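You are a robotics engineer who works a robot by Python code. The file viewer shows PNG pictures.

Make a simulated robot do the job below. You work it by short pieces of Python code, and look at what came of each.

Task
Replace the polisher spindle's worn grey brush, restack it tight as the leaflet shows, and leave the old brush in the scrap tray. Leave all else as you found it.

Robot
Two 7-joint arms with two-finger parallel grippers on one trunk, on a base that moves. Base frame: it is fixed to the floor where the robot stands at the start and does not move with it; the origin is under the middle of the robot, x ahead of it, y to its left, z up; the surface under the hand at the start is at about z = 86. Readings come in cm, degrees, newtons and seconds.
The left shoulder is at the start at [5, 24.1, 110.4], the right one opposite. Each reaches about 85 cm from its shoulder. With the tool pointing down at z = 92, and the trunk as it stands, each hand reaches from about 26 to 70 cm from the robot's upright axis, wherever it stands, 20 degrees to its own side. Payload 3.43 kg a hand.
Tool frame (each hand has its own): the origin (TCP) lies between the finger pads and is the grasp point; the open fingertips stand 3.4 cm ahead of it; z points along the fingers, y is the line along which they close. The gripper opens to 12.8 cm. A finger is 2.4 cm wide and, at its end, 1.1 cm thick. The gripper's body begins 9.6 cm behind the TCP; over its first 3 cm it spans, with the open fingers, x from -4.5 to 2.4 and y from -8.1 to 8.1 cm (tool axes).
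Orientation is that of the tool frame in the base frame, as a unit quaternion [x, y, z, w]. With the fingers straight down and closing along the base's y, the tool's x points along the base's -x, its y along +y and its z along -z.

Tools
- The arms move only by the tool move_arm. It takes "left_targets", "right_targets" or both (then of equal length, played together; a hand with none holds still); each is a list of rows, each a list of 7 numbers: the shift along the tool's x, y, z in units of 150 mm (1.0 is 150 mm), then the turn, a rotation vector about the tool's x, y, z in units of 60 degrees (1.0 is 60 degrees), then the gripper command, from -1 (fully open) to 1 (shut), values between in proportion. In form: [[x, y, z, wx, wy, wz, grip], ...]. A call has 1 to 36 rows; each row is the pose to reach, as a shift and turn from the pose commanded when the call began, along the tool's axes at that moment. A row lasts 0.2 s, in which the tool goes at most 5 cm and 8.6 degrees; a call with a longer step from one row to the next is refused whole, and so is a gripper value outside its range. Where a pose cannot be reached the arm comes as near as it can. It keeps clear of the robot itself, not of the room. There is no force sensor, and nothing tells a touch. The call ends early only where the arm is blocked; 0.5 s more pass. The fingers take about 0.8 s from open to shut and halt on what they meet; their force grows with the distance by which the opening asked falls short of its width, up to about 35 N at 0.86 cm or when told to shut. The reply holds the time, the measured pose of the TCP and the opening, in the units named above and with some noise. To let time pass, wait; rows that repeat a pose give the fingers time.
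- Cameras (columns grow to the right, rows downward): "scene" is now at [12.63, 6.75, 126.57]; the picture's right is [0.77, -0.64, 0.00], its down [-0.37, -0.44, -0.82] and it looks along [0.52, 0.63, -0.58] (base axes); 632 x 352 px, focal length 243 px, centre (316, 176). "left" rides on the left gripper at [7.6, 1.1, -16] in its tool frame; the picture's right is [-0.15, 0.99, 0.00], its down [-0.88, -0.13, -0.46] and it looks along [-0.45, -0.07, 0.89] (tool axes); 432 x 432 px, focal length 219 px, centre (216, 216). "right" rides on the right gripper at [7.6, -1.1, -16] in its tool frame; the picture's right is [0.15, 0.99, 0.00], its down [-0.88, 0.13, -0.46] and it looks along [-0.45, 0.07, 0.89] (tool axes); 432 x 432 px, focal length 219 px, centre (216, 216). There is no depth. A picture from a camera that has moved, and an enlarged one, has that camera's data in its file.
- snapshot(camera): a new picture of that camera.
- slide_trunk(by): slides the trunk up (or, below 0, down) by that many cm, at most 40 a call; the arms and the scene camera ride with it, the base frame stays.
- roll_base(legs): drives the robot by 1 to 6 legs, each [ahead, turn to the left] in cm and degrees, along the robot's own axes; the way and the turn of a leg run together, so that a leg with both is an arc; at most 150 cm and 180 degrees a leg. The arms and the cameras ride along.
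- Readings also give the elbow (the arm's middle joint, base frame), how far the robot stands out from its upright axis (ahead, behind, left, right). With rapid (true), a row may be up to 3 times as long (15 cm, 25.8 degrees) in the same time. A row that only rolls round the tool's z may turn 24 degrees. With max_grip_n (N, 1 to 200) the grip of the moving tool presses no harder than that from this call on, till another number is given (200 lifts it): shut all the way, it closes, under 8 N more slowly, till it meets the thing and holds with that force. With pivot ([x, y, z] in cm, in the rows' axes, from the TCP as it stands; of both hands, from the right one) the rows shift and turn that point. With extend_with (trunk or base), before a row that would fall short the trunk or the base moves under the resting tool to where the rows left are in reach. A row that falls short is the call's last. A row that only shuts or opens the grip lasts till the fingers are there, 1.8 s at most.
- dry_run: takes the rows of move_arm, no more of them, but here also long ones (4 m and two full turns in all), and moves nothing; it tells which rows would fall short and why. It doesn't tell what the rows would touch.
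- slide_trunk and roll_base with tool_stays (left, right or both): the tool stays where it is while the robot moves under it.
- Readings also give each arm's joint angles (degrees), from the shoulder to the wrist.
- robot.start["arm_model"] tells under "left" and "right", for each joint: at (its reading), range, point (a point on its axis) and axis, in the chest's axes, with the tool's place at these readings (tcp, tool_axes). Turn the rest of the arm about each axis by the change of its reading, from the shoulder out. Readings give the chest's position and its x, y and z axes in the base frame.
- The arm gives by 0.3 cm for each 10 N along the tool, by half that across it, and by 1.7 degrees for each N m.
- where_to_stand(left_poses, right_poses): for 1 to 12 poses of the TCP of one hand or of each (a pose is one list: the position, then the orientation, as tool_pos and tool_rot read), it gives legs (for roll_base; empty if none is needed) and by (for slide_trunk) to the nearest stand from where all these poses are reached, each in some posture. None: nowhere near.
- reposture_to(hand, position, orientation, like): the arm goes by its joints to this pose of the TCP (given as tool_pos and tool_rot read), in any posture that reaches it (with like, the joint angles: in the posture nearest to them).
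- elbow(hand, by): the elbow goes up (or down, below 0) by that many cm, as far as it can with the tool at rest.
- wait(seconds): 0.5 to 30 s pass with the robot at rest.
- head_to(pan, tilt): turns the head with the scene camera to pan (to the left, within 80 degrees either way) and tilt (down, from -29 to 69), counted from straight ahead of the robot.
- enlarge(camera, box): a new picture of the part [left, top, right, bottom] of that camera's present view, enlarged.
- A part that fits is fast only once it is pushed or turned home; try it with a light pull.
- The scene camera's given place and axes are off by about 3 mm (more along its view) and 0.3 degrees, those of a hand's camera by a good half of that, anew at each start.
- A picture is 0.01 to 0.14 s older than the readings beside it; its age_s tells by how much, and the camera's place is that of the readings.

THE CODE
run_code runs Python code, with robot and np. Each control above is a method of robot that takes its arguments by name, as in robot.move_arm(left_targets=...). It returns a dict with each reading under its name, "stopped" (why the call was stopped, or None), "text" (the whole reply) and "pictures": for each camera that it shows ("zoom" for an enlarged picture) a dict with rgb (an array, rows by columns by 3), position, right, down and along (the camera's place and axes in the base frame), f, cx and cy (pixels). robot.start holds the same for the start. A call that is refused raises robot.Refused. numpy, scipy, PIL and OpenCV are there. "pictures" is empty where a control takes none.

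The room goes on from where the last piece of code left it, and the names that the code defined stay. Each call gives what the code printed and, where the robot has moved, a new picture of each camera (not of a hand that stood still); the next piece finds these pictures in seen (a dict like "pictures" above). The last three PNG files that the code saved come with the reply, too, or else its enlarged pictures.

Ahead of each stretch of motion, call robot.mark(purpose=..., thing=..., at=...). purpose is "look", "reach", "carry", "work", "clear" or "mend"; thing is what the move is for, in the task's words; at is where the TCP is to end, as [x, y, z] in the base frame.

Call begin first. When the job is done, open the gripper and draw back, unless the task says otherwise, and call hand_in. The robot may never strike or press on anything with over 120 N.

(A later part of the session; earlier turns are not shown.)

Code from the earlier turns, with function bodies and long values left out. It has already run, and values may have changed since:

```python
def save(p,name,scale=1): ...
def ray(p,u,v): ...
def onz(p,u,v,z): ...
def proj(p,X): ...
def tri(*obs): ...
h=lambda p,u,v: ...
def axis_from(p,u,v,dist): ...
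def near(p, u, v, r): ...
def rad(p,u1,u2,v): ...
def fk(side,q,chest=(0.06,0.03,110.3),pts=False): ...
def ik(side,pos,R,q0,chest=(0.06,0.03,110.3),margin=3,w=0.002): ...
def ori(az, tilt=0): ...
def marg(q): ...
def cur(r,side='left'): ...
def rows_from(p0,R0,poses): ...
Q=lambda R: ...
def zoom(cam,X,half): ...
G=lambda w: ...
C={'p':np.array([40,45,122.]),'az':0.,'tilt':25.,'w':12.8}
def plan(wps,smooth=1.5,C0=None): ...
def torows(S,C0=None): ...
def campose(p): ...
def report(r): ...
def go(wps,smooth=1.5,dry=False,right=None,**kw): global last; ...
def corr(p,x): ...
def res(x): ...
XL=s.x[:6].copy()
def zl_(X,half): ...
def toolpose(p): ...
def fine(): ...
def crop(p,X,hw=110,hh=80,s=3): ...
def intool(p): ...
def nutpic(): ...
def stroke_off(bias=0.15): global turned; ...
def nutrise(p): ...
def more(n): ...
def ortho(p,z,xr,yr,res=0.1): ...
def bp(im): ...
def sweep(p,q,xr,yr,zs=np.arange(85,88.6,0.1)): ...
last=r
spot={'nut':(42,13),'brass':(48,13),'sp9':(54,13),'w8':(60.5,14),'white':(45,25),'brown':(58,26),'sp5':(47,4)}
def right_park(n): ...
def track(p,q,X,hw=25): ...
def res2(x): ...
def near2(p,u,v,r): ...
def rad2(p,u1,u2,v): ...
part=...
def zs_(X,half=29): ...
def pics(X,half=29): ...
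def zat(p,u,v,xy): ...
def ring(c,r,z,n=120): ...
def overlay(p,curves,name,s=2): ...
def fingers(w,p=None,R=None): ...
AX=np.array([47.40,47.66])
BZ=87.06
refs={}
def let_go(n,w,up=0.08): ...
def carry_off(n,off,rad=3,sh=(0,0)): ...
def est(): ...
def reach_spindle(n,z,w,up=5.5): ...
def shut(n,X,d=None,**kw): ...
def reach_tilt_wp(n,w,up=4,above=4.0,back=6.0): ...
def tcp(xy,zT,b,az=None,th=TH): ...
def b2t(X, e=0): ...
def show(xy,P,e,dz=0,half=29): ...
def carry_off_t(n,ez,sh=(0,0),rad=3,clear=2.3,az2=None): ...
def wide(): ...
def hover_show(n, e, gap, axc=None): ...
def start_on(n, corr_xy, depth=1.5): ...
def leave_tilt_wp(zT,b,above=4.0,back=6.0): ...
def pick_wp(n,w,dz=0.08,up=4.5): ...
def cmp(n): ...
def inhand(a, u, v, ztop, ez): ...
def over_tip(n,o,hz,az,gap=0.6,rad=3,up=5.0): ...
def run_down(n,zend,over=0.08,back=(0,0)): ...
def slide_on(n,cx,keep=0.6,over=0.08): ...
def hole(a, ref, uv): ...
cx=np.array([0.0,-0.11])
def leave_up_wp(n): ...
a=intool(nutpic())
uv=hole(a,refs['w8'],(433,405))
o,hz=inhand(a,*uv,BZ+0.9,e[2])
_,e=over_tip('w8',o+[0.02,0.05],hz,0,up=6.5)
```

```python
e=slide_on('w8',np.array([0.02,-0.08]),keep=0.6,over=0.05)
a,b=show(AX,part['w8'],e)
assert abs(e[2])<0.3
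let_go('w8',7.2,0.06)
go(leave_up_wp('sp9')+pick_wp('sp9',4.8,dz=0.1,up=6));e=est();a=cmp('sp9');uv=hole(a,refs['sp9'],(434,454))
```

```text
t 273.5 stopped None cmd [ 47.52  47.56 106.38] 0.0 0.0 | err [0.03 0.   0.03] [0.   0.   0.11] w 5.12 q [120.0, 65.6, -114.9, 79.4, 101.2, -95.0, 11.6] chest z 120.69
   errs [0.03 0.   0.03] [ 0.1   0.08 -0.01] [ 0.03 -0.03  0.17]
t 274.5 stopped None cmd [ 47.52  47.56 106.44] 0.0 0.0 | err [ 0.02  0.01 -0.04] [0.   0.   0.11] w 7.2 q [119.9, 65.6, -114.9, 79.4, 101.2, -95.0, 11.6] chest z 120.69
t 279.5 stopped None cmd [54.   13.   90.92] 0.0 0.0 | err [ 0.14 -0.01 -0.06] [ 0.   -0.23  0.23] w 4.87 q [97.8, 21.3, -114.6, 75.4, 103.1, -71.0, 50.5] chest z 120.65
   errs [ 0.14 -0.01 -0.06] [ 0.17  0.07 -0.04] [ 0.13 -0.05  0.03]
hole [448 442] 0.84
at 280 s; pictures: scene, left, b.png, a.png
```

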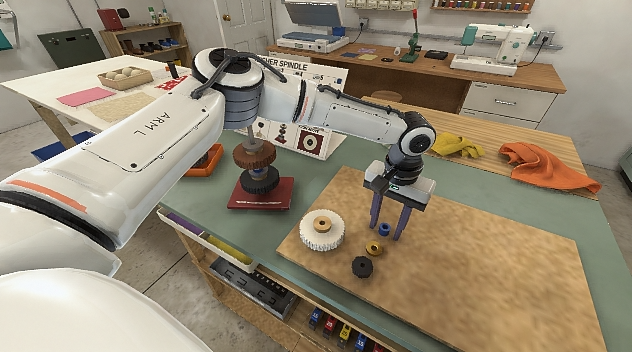

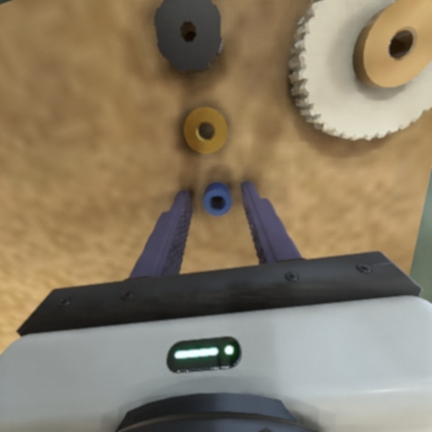

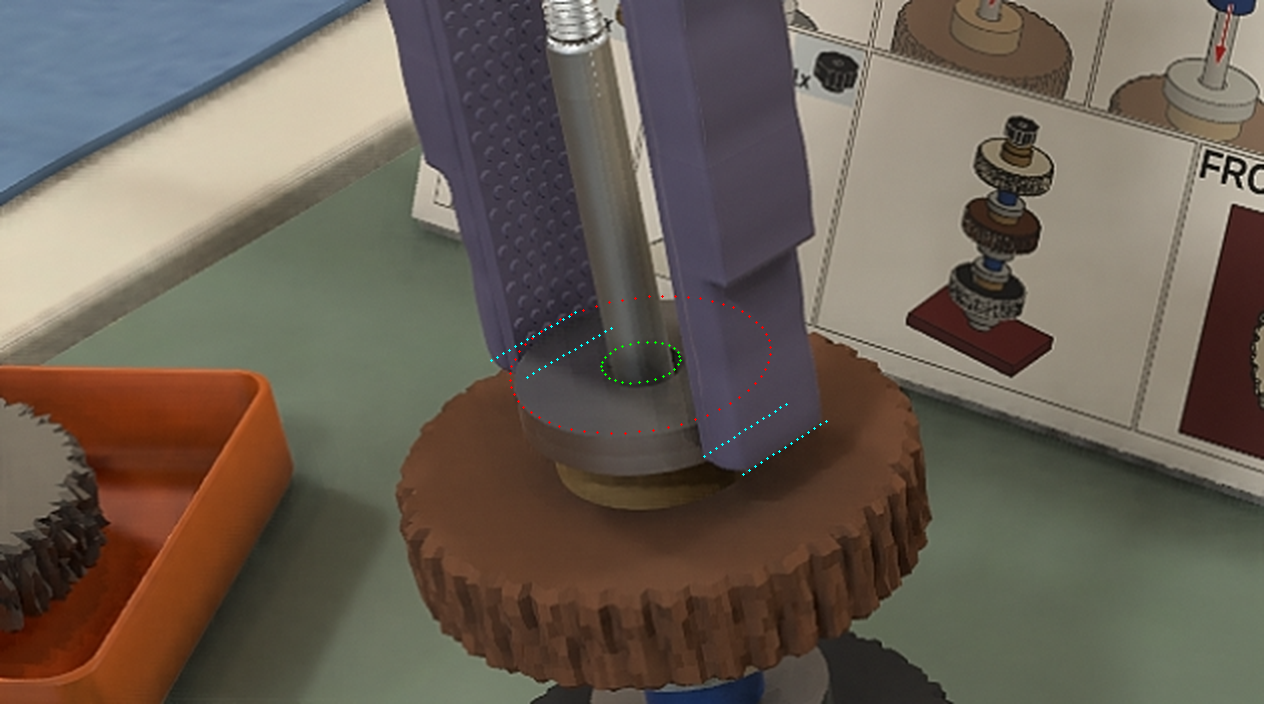

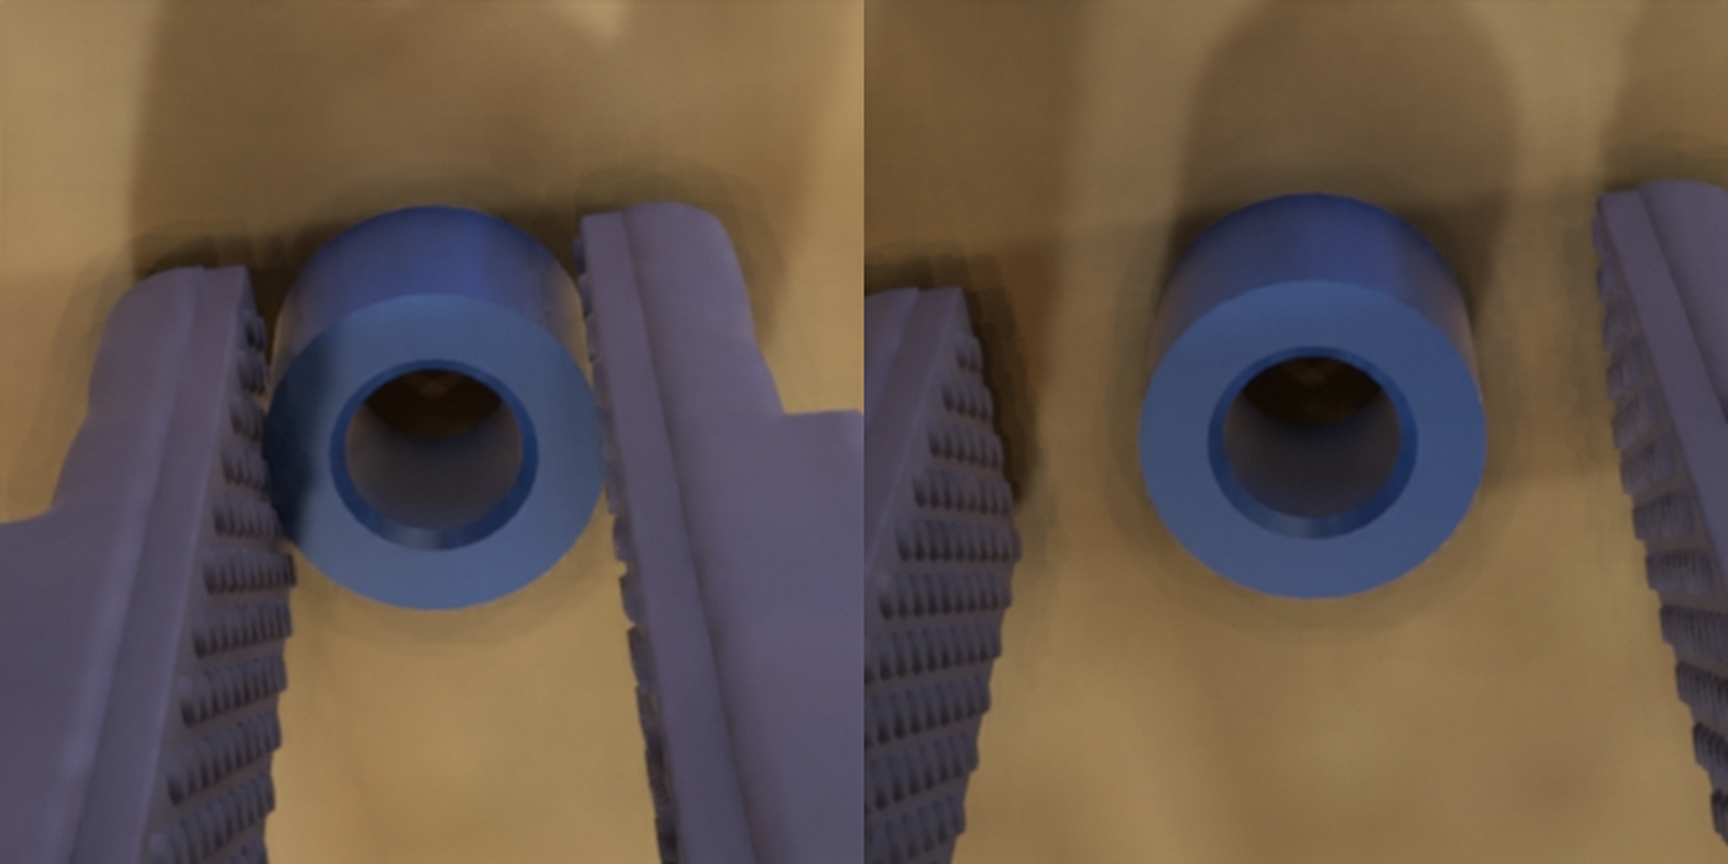

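```python
r=go([dict(w=0,n=1)],smooth=0,max_grip_n=22);e=est();a=intool(nutpic())
assert 2.2<last['left_grip_width']<2.7
uv=hole(a,refs['sp9'],(434,454));o,hz=inhand(a,*uv,BZ+2.0,e[2]);print(o,hz)
_,e=over_tip('sp9',o+[0.0,0.09],hz,0,up=6.5)
```

```text
t 281.0 stopped None cmd [54.   13.   90.92] 0.0 0.0 | err [ 0.14 -0.01 -0.05] [ 0.   -0.23  0.23] w 2.5 q [97.8, 21.3, -114.6, 75.4, 103.1, -71.0, 50.5] chest z 120.65
   errs [ 0.14 -0.01 -0.05] [ 0.16  0.07 -0.04] [ 0.13 -0.05  0.03]
hole [432 444] 0.95
[-0.12  0.01] 1.8405858056236895
t 285.1 stopped None cmd [ 47.52  47.56 117.29] 0.0 0.0 | err [-0.11 -0.02  0.21] [ 0.   -0.11  0.11] w 2.5 q [128.6, 59.0, -110.9, 68.8, 103.4, -108.8, 8.5] chest z 120.62
   errs [-0.11 -0.02  0.21] [-0.01 -0.02  0.17] [-0.12 -0.04  0.23]
at 285 s; pictures: scene, left, b.png, a.png
```

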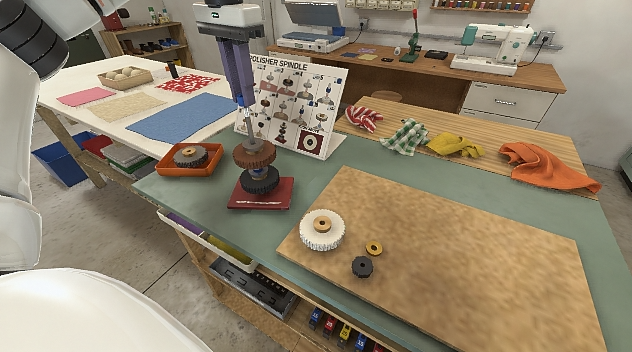

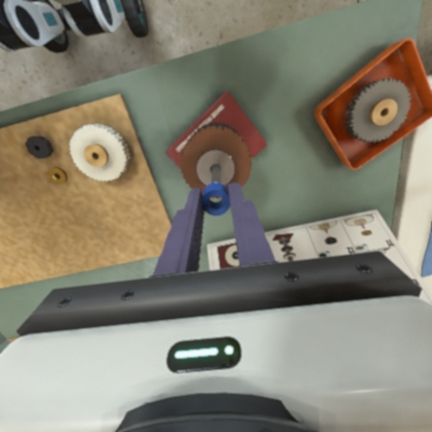

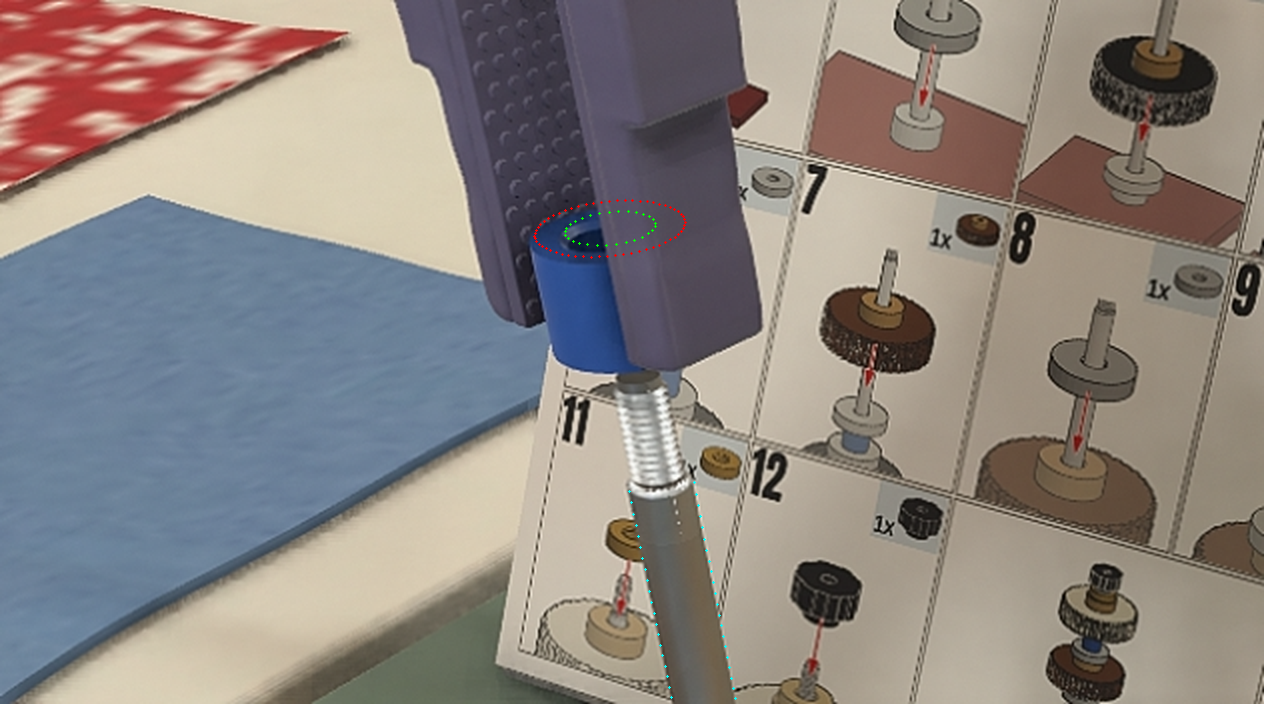

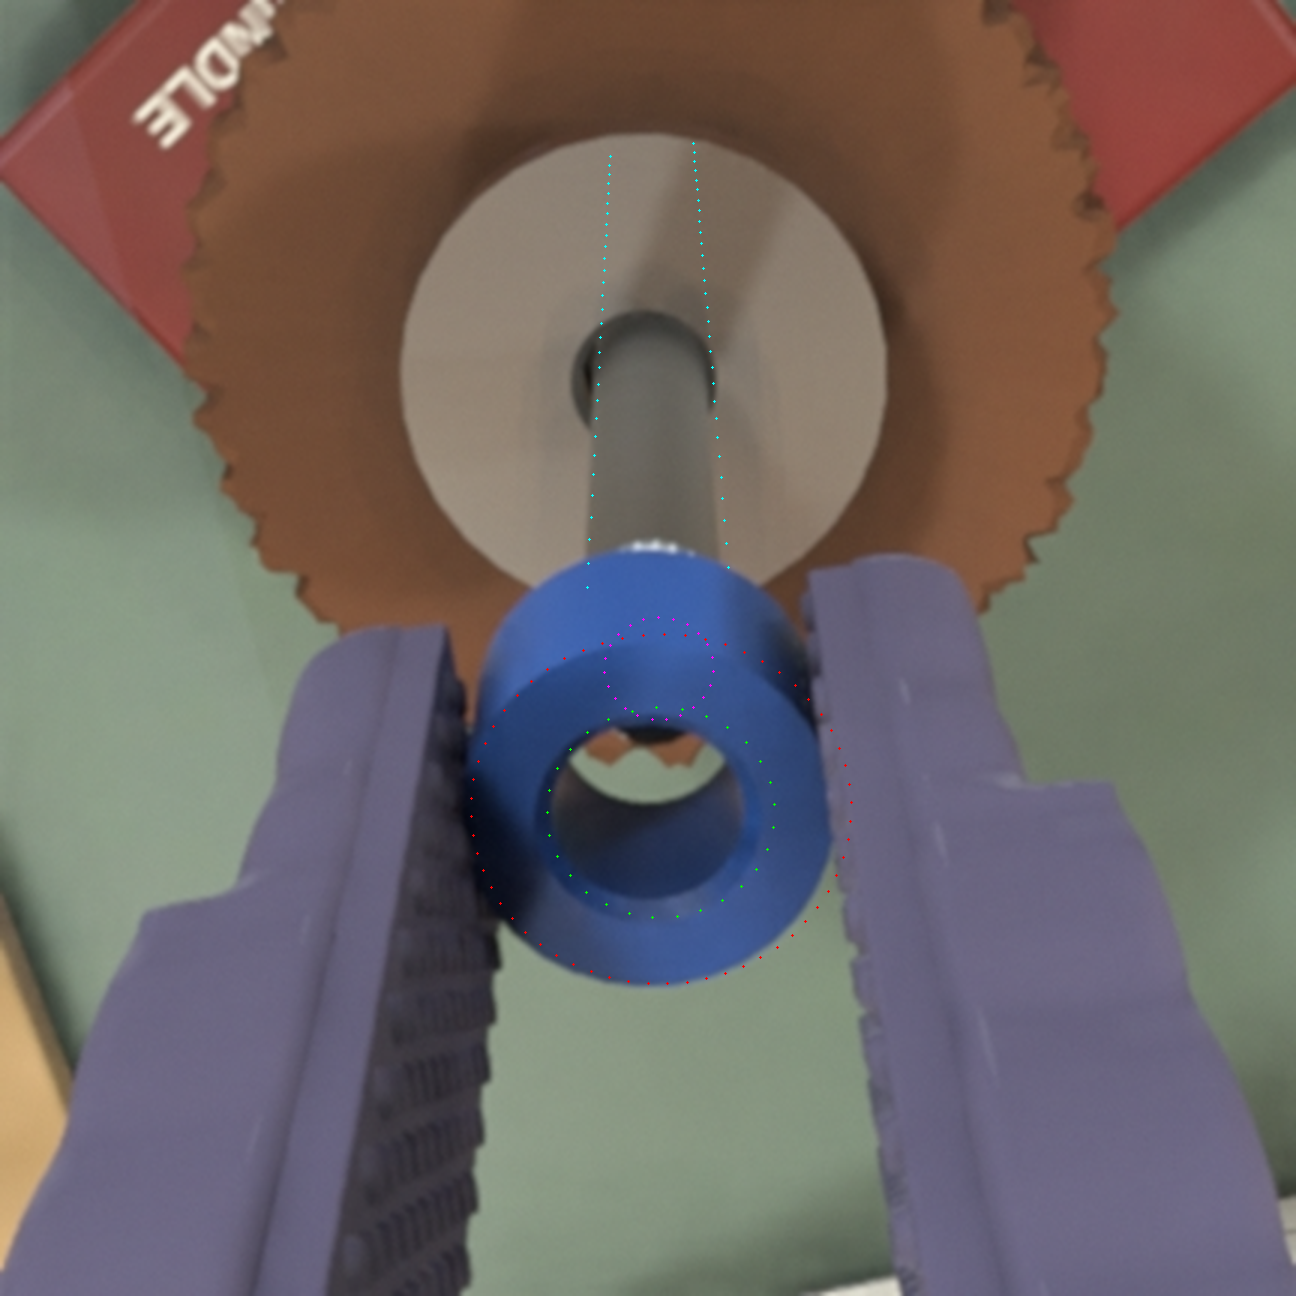

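```python
e=slide_on('sp9',np.array([0.13,0.05]),keep=0.45,over=0.06)
a,b=show(AX,part['sp9'],e)
assert abs(e[2])<0.3
let_go('sp9',4.8,0.06)
part['white']['set']['p']=np.array([44.72,24.87,94.21])
go(leave_up_wp('white')+pick_wp('white',6.4,dz=0.14,up=5));e=est();a=cmp('white');uv=hole(a,refs['white'],(429,385))
```

```text
t 288.3 stopped None cmd [ 47.58  47.58 107.43] 0.0 0.0 | err [-0.02  0.01  0.04] [ 0.   -0.11  0.11] w 2.5 q [120.1, 65.4, -113.5, 78.8, 101.0, -96.5, 11.6] chest z 120.67
   errs [-0.02  0.01  0.04] [ 0.04  0.   -0.1 ] [-0.03 -0.02  0.01]
t 289.7 stopped None cmd [ 47.58  47.58 107.49] 0.0 0.0 | err [-0.1  -0.03 -0.02] [ 0.   -0.11  0.11] w 4.79 q [120.2, 65.7, -113.4, 79.2, 100.9, -96.5, 11.7] chest z 120.67
t 294.1 stopped None cmd [44.72 24.87 94.35] 0.0 0.0 | err [-0.04 -0.01  0.08] [-0.23  0.11  0.11] w 6.42 q [108.1, 49.9, -117.8, 106.3, 97.8, -73.6, 52.6] chest z 120.4
   errs [-0.04 -0.01  0.08] [-0.01  0.13 -0.07] [-0.04  0.02  0.04]
hole [437 425] 0.94
at 294 s; pictures: scene, left, b.png, a.png
```

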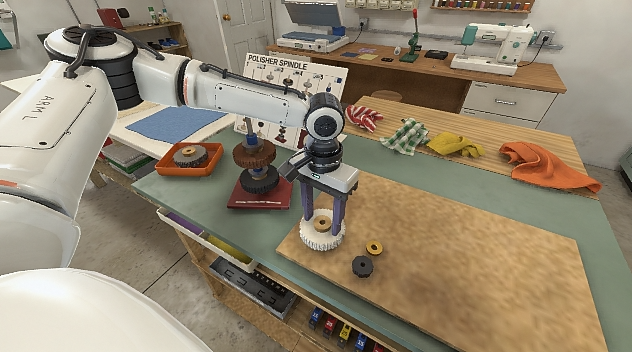

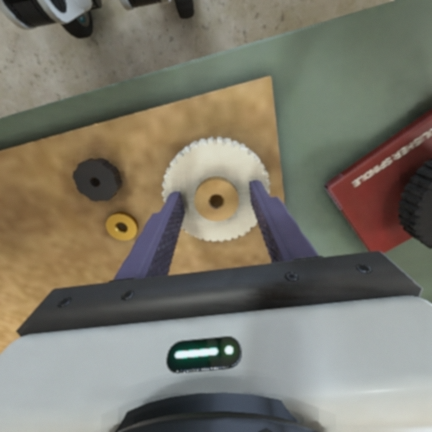

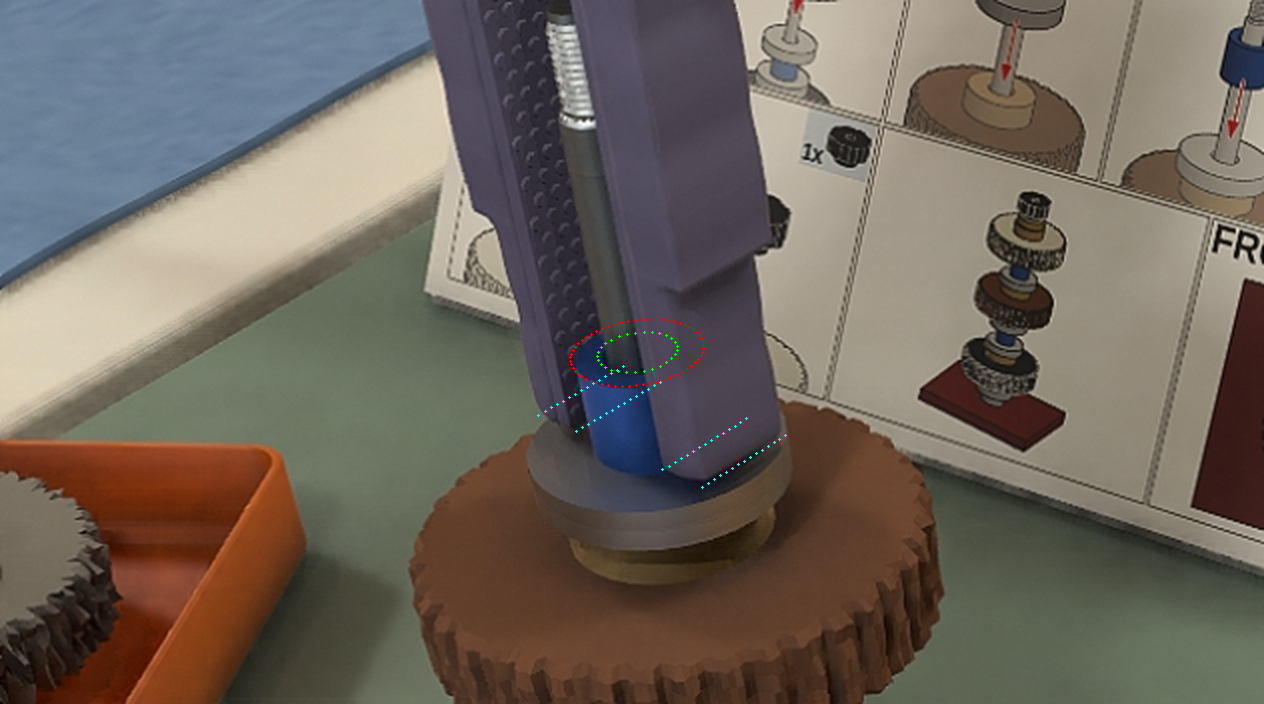

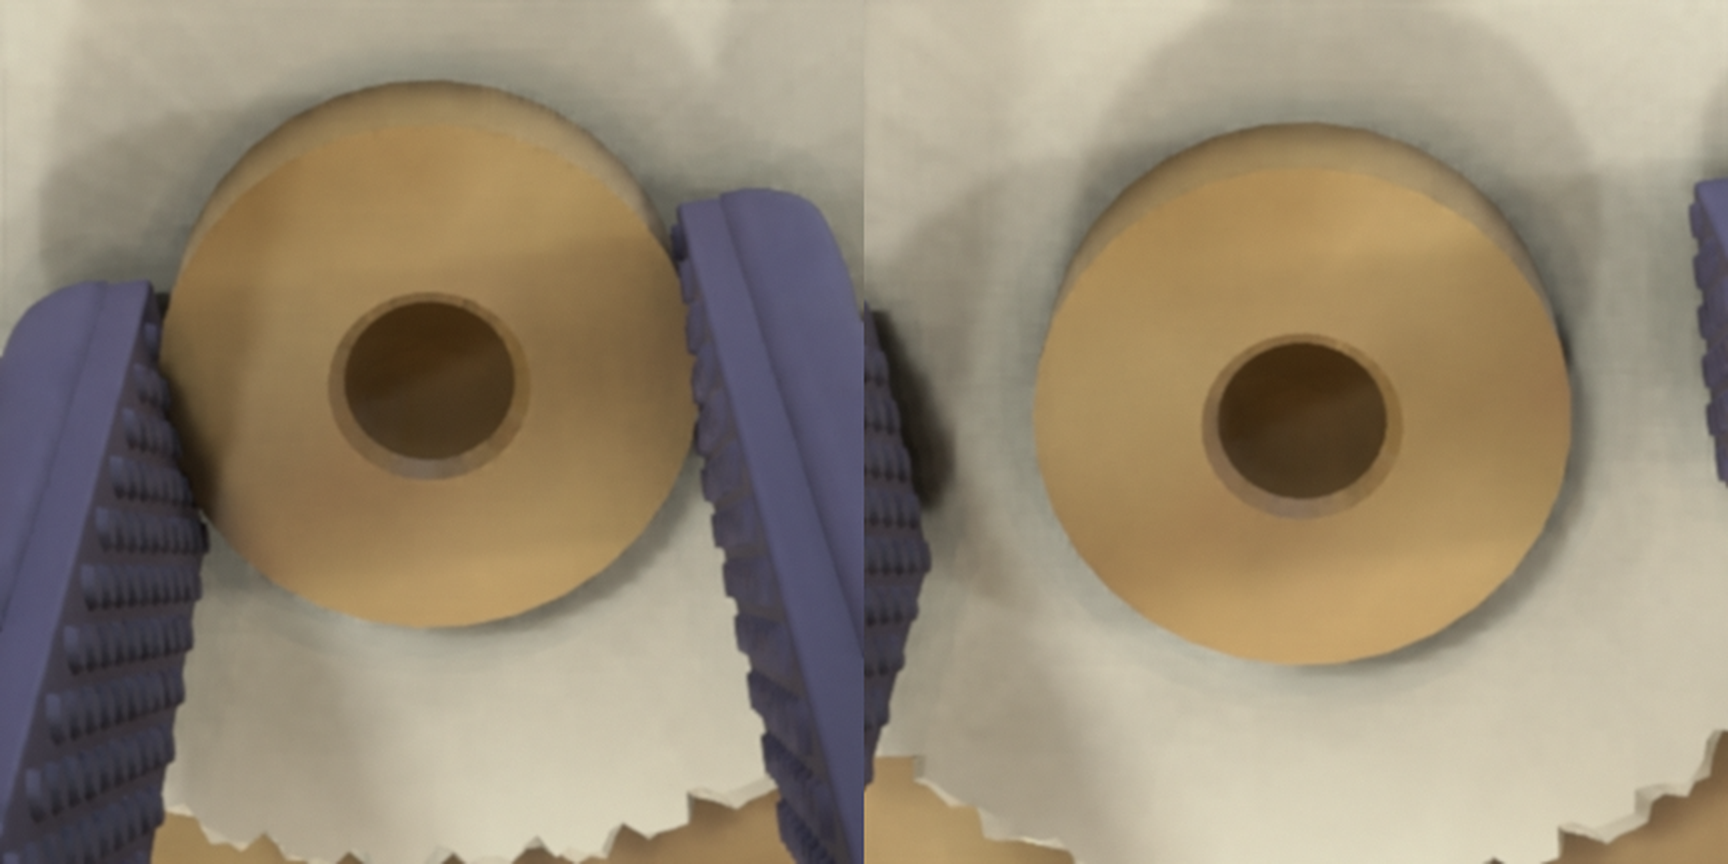

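```python
r=go([dict(w=0,n=1)],smooth=0,max_grip_n=30);e=est();a=intool(nutpic())
assert 3.8<last['left_grip_width']<4.3
uv=hole(a,refs['white'],(429,385));o,hz=inhand(a,*uv,BZ+4.6,e[2]);print(o,hz)
_,e=over_tip('white',o+[0.0,0.07],hz,0,rad=5,up=8)
```

```text
t 295.5 stopped None cmd [44.72 24.87 94.35] 0.0 0.0 | err [-0.04  0.    0.1 ] [-0.23  0.11  0.11] w 4.01 q [108.1, 49.9, -117.8, 106.3, 97.8, -73.7, 52.6] chest z 120.4
   errs [-0.04  0.    0.1 ] [-0.02  0.14 -0.06] [-0.06  0.06  0.04]
hole [435 425] 0.94
[0.1 0. ] 2.717815308395828
t 299.4 stopped None cmd [ 47.3   47.59 120.77] 0.0 0.0 | err [0.01 0.07 0.04] [-0.23  0.11  0.11] w 4.01 q [133.7, 55.2, -115.6, 63.3, 106.5, -110.9, 5.9] chest z 120.66
   errs [0.01 0.07 0.04] [ 0.08  0.17 -0.02] [0.02 0.1  0.09]
at 299 s; pictures: scene, left, b.png, a.png
```

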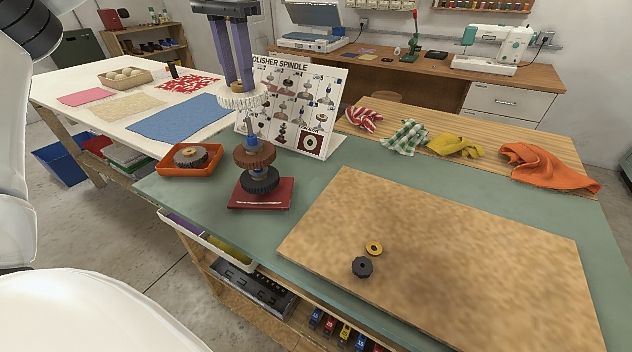

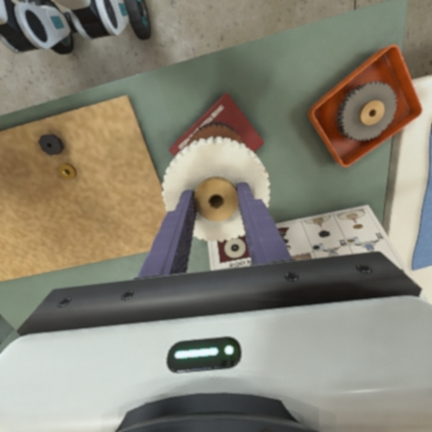

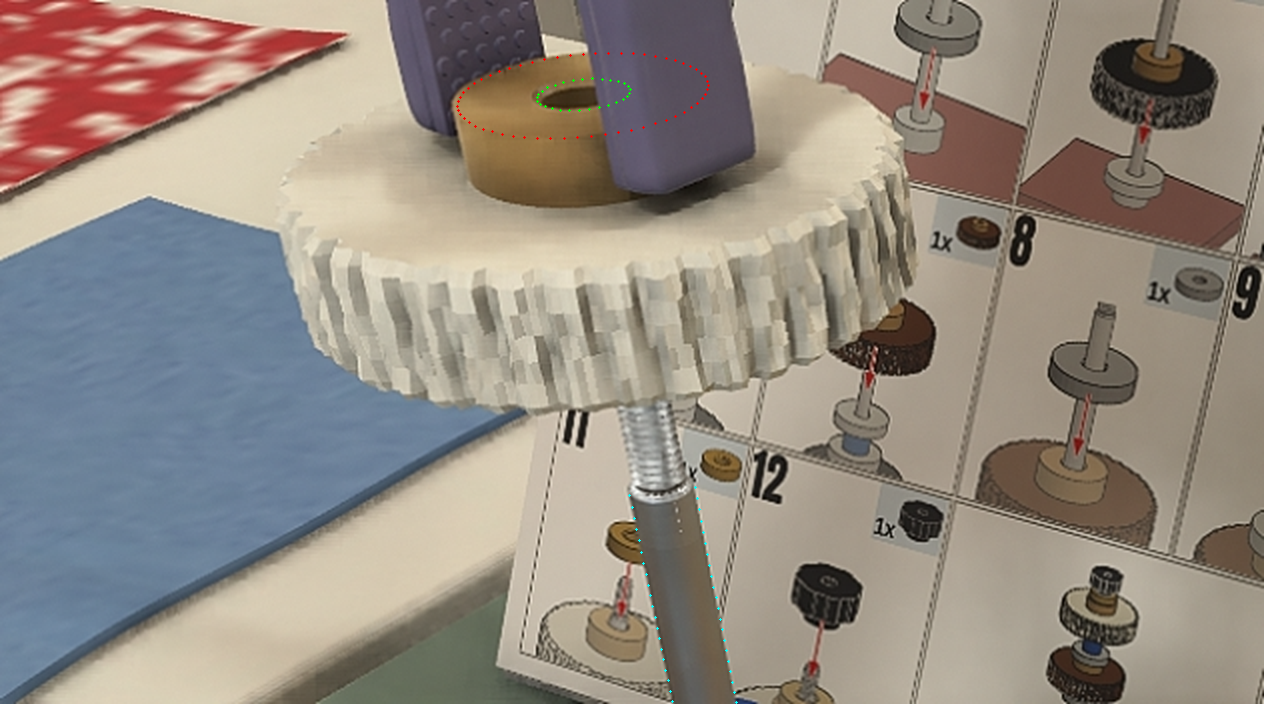

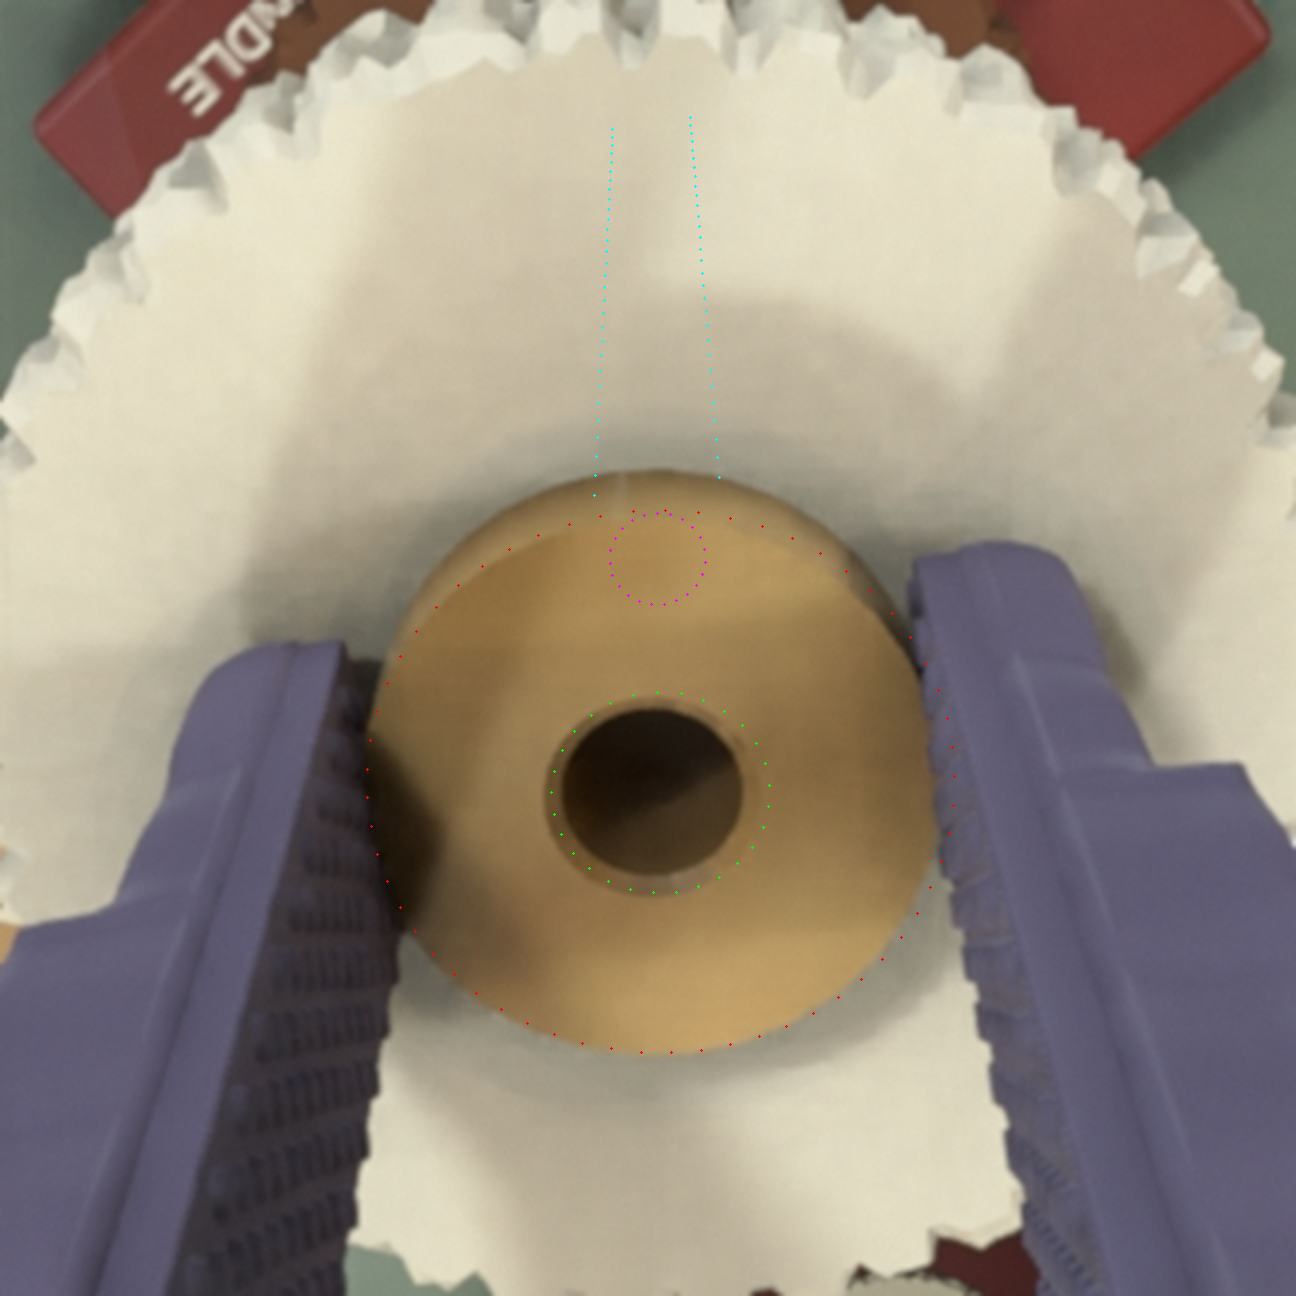

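```python
cx=np.array([0.0,-0.05])
e=start_on('white',cx);assert e[2]<0.3
e=run_down('white',part['white']['zend'],back=-0.4*cx)
a,b=show(AX,part['white'],e)
assert abs(e[2])<0.3
let_go('white',6.4,0.1)
go(leave_up_wp('brass')+pick_wp('brass',5.6,dz=0.1,up=6));e=est();a=cmp('brass');uv=hole(a,refs['brass'],(434,402))
```

```text
t 300.6 stopped None cmd [ 47.3   47.54 119.27] 0.0 0.0 | err [-0.01 -0.02  0.04] [-0.23  0.11  0.11] w 4.01 q [132.6, 56.9, -115.4, 66.2, 106.1, -109.3, 7.1] chest z 120.66
   errs [-0.01 -0.02  0.04] [ 0.07  0.17 -0.11] [-0.01  0.03  0.03]
t 303.0 stopped None cmd [ 47.3   47.56 112.89] 0.0 0.0 | err [ 0.05  0.1  -0.01] [-0.23  0.11  0.11] w 4.01 q [127.1, 62.2, -115.2, 74.2, 103.9, -102.4, 10.0] chest z 120.66
   errs [ 0.05  0.1  -0.01] [0.18 0.12 0.09] [0.11 0.04 0.07]
t 303.9 stopped None cmd [ 47.3   47.56 112.99] 0.0 0.0 | err [ 0.03 -0.18  0.15] [-0.23  0.11  0.11] w 6.41 q [127.2, 62.1, -115.1, 74.3, 104.0, -102.6, 10.2] chest z 120.66
t 308.2 stopped None cmd [48.   13.   90.84] 0.0 0.0 | err [ 0.   -0.11 -0.14] [0. 0. 0.] w 5.61 q [102.8, 26.5, -118.9, 93.3, 101.0, -66.7, 61.6] chest z 120.62
   errs [ 0.   -0.11 -0.14] [ 0.01 -0.05 -0.01] [-0.05 -0.04  0.04]
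hole [444 412] 0.97
at 308 s; pictures: scene, left, b.png, a.png
```

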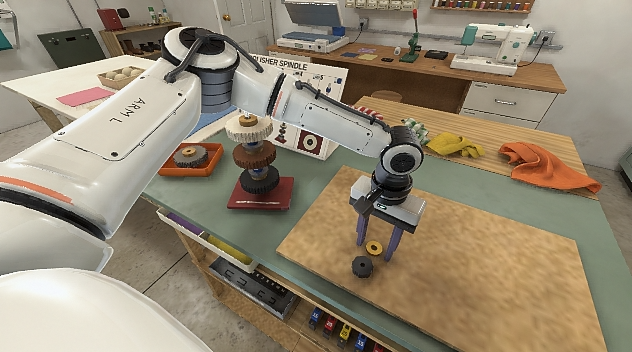

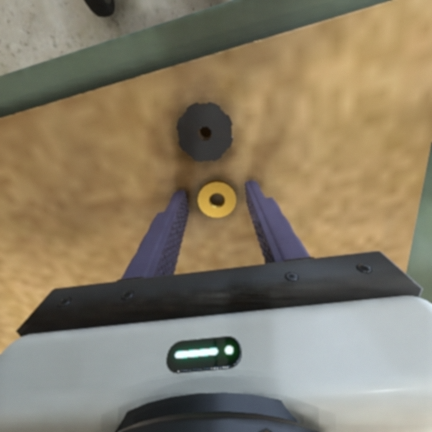

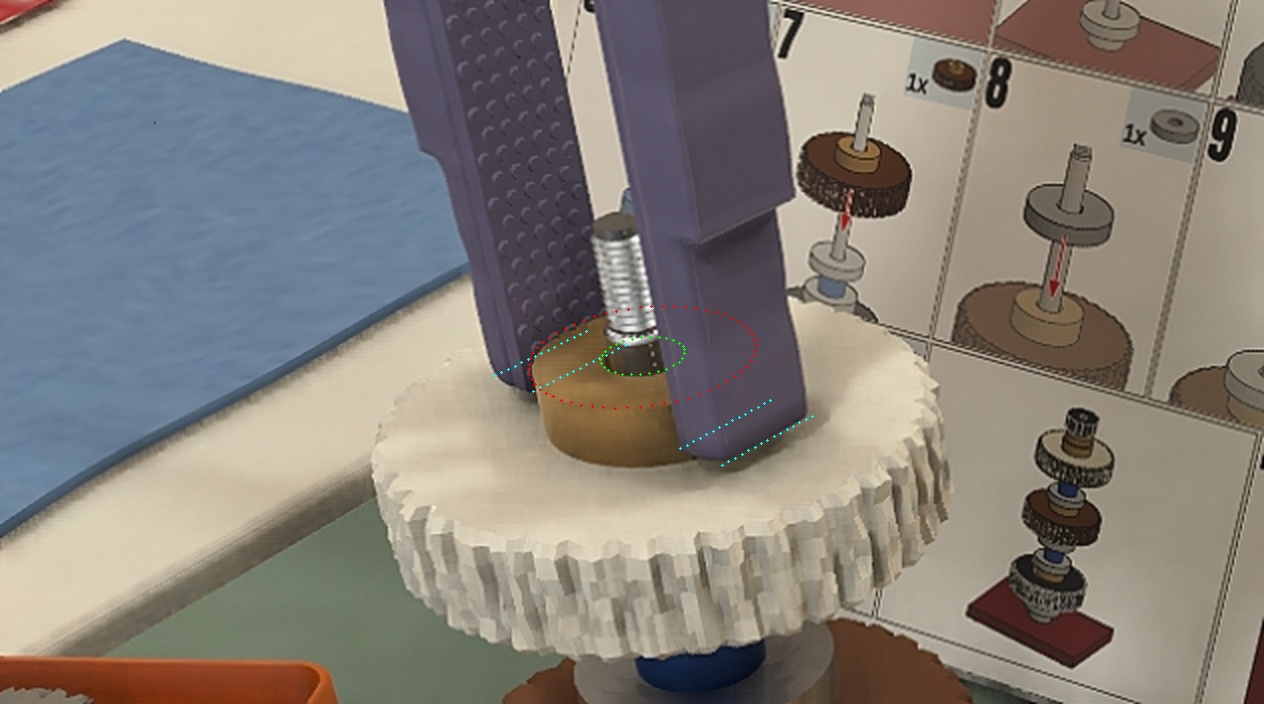

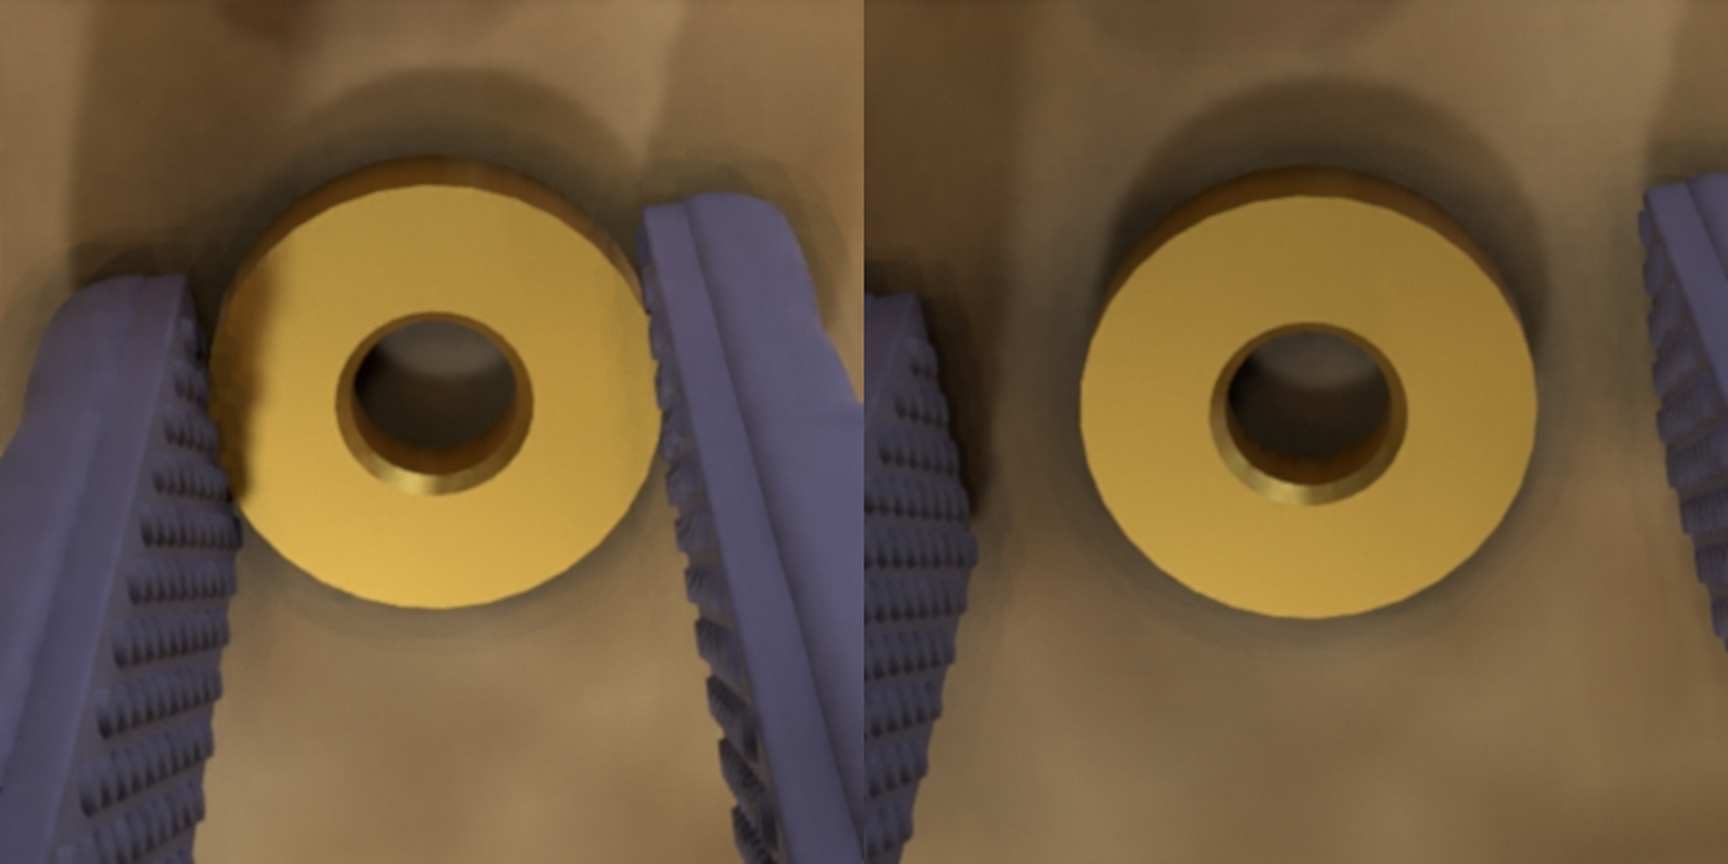

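```python
r=go([dict(w=0,n=1)],smooth=0,max_grip_n=20);e=est();a=intool(nutpic())
assert 3.2<last['left_grip_width']<3.7
uv=hole(a,refs['brass'],(434,402));o,hz=inhand(a,*uv,BZ+0.8,e[2]);print(o,hz)
Ln=corr(robot.enlarge(camera='left',box=[169,96,241,168])['pictures']['zoom'],XL);save(Ln,'c.png',2);Lnt=intool(Ln);Cn=dict(C);en=e
_,e=over_tip('brass',o+[0.0,0.07],hz,0,rad=5,up=5)
```

```text
t 309.8 stopped None cmd [48.   13.   90.84] 0.0 0.0 | err [-0.1   0.03  0.14] [ 0.   -0.11  0.  ] w 3.45 q [102.9, 26.5, -118.8, 93.3, 101.0, -66.8, 61.6] chest z 120.62
   errs [-0.1   0.03  0.14] [0.11 0.05 0.14] [ 0.   -0.07  0.17]
hole [434 410] 0.97
[ 0.15 -0.01] 3.1299780331771956
t 313.7 stopped None cmd [ 47.25  47.6  117.38] 0.0 0.0 | err [ 0.19  0.2  -0.14] [0. 0. 0.] w 3.45 q [131.2, 58.7, -115.5, 68.8, 105.3, -107.1, 7.7] chest z 120.65
   errs [ 0.19  0.2  -0.14] [ 0.2   0.34 -0.02] [0.14 0.16 0.01]
at 314 s; pictures: scene, left, c.png, b.png, a.png
```

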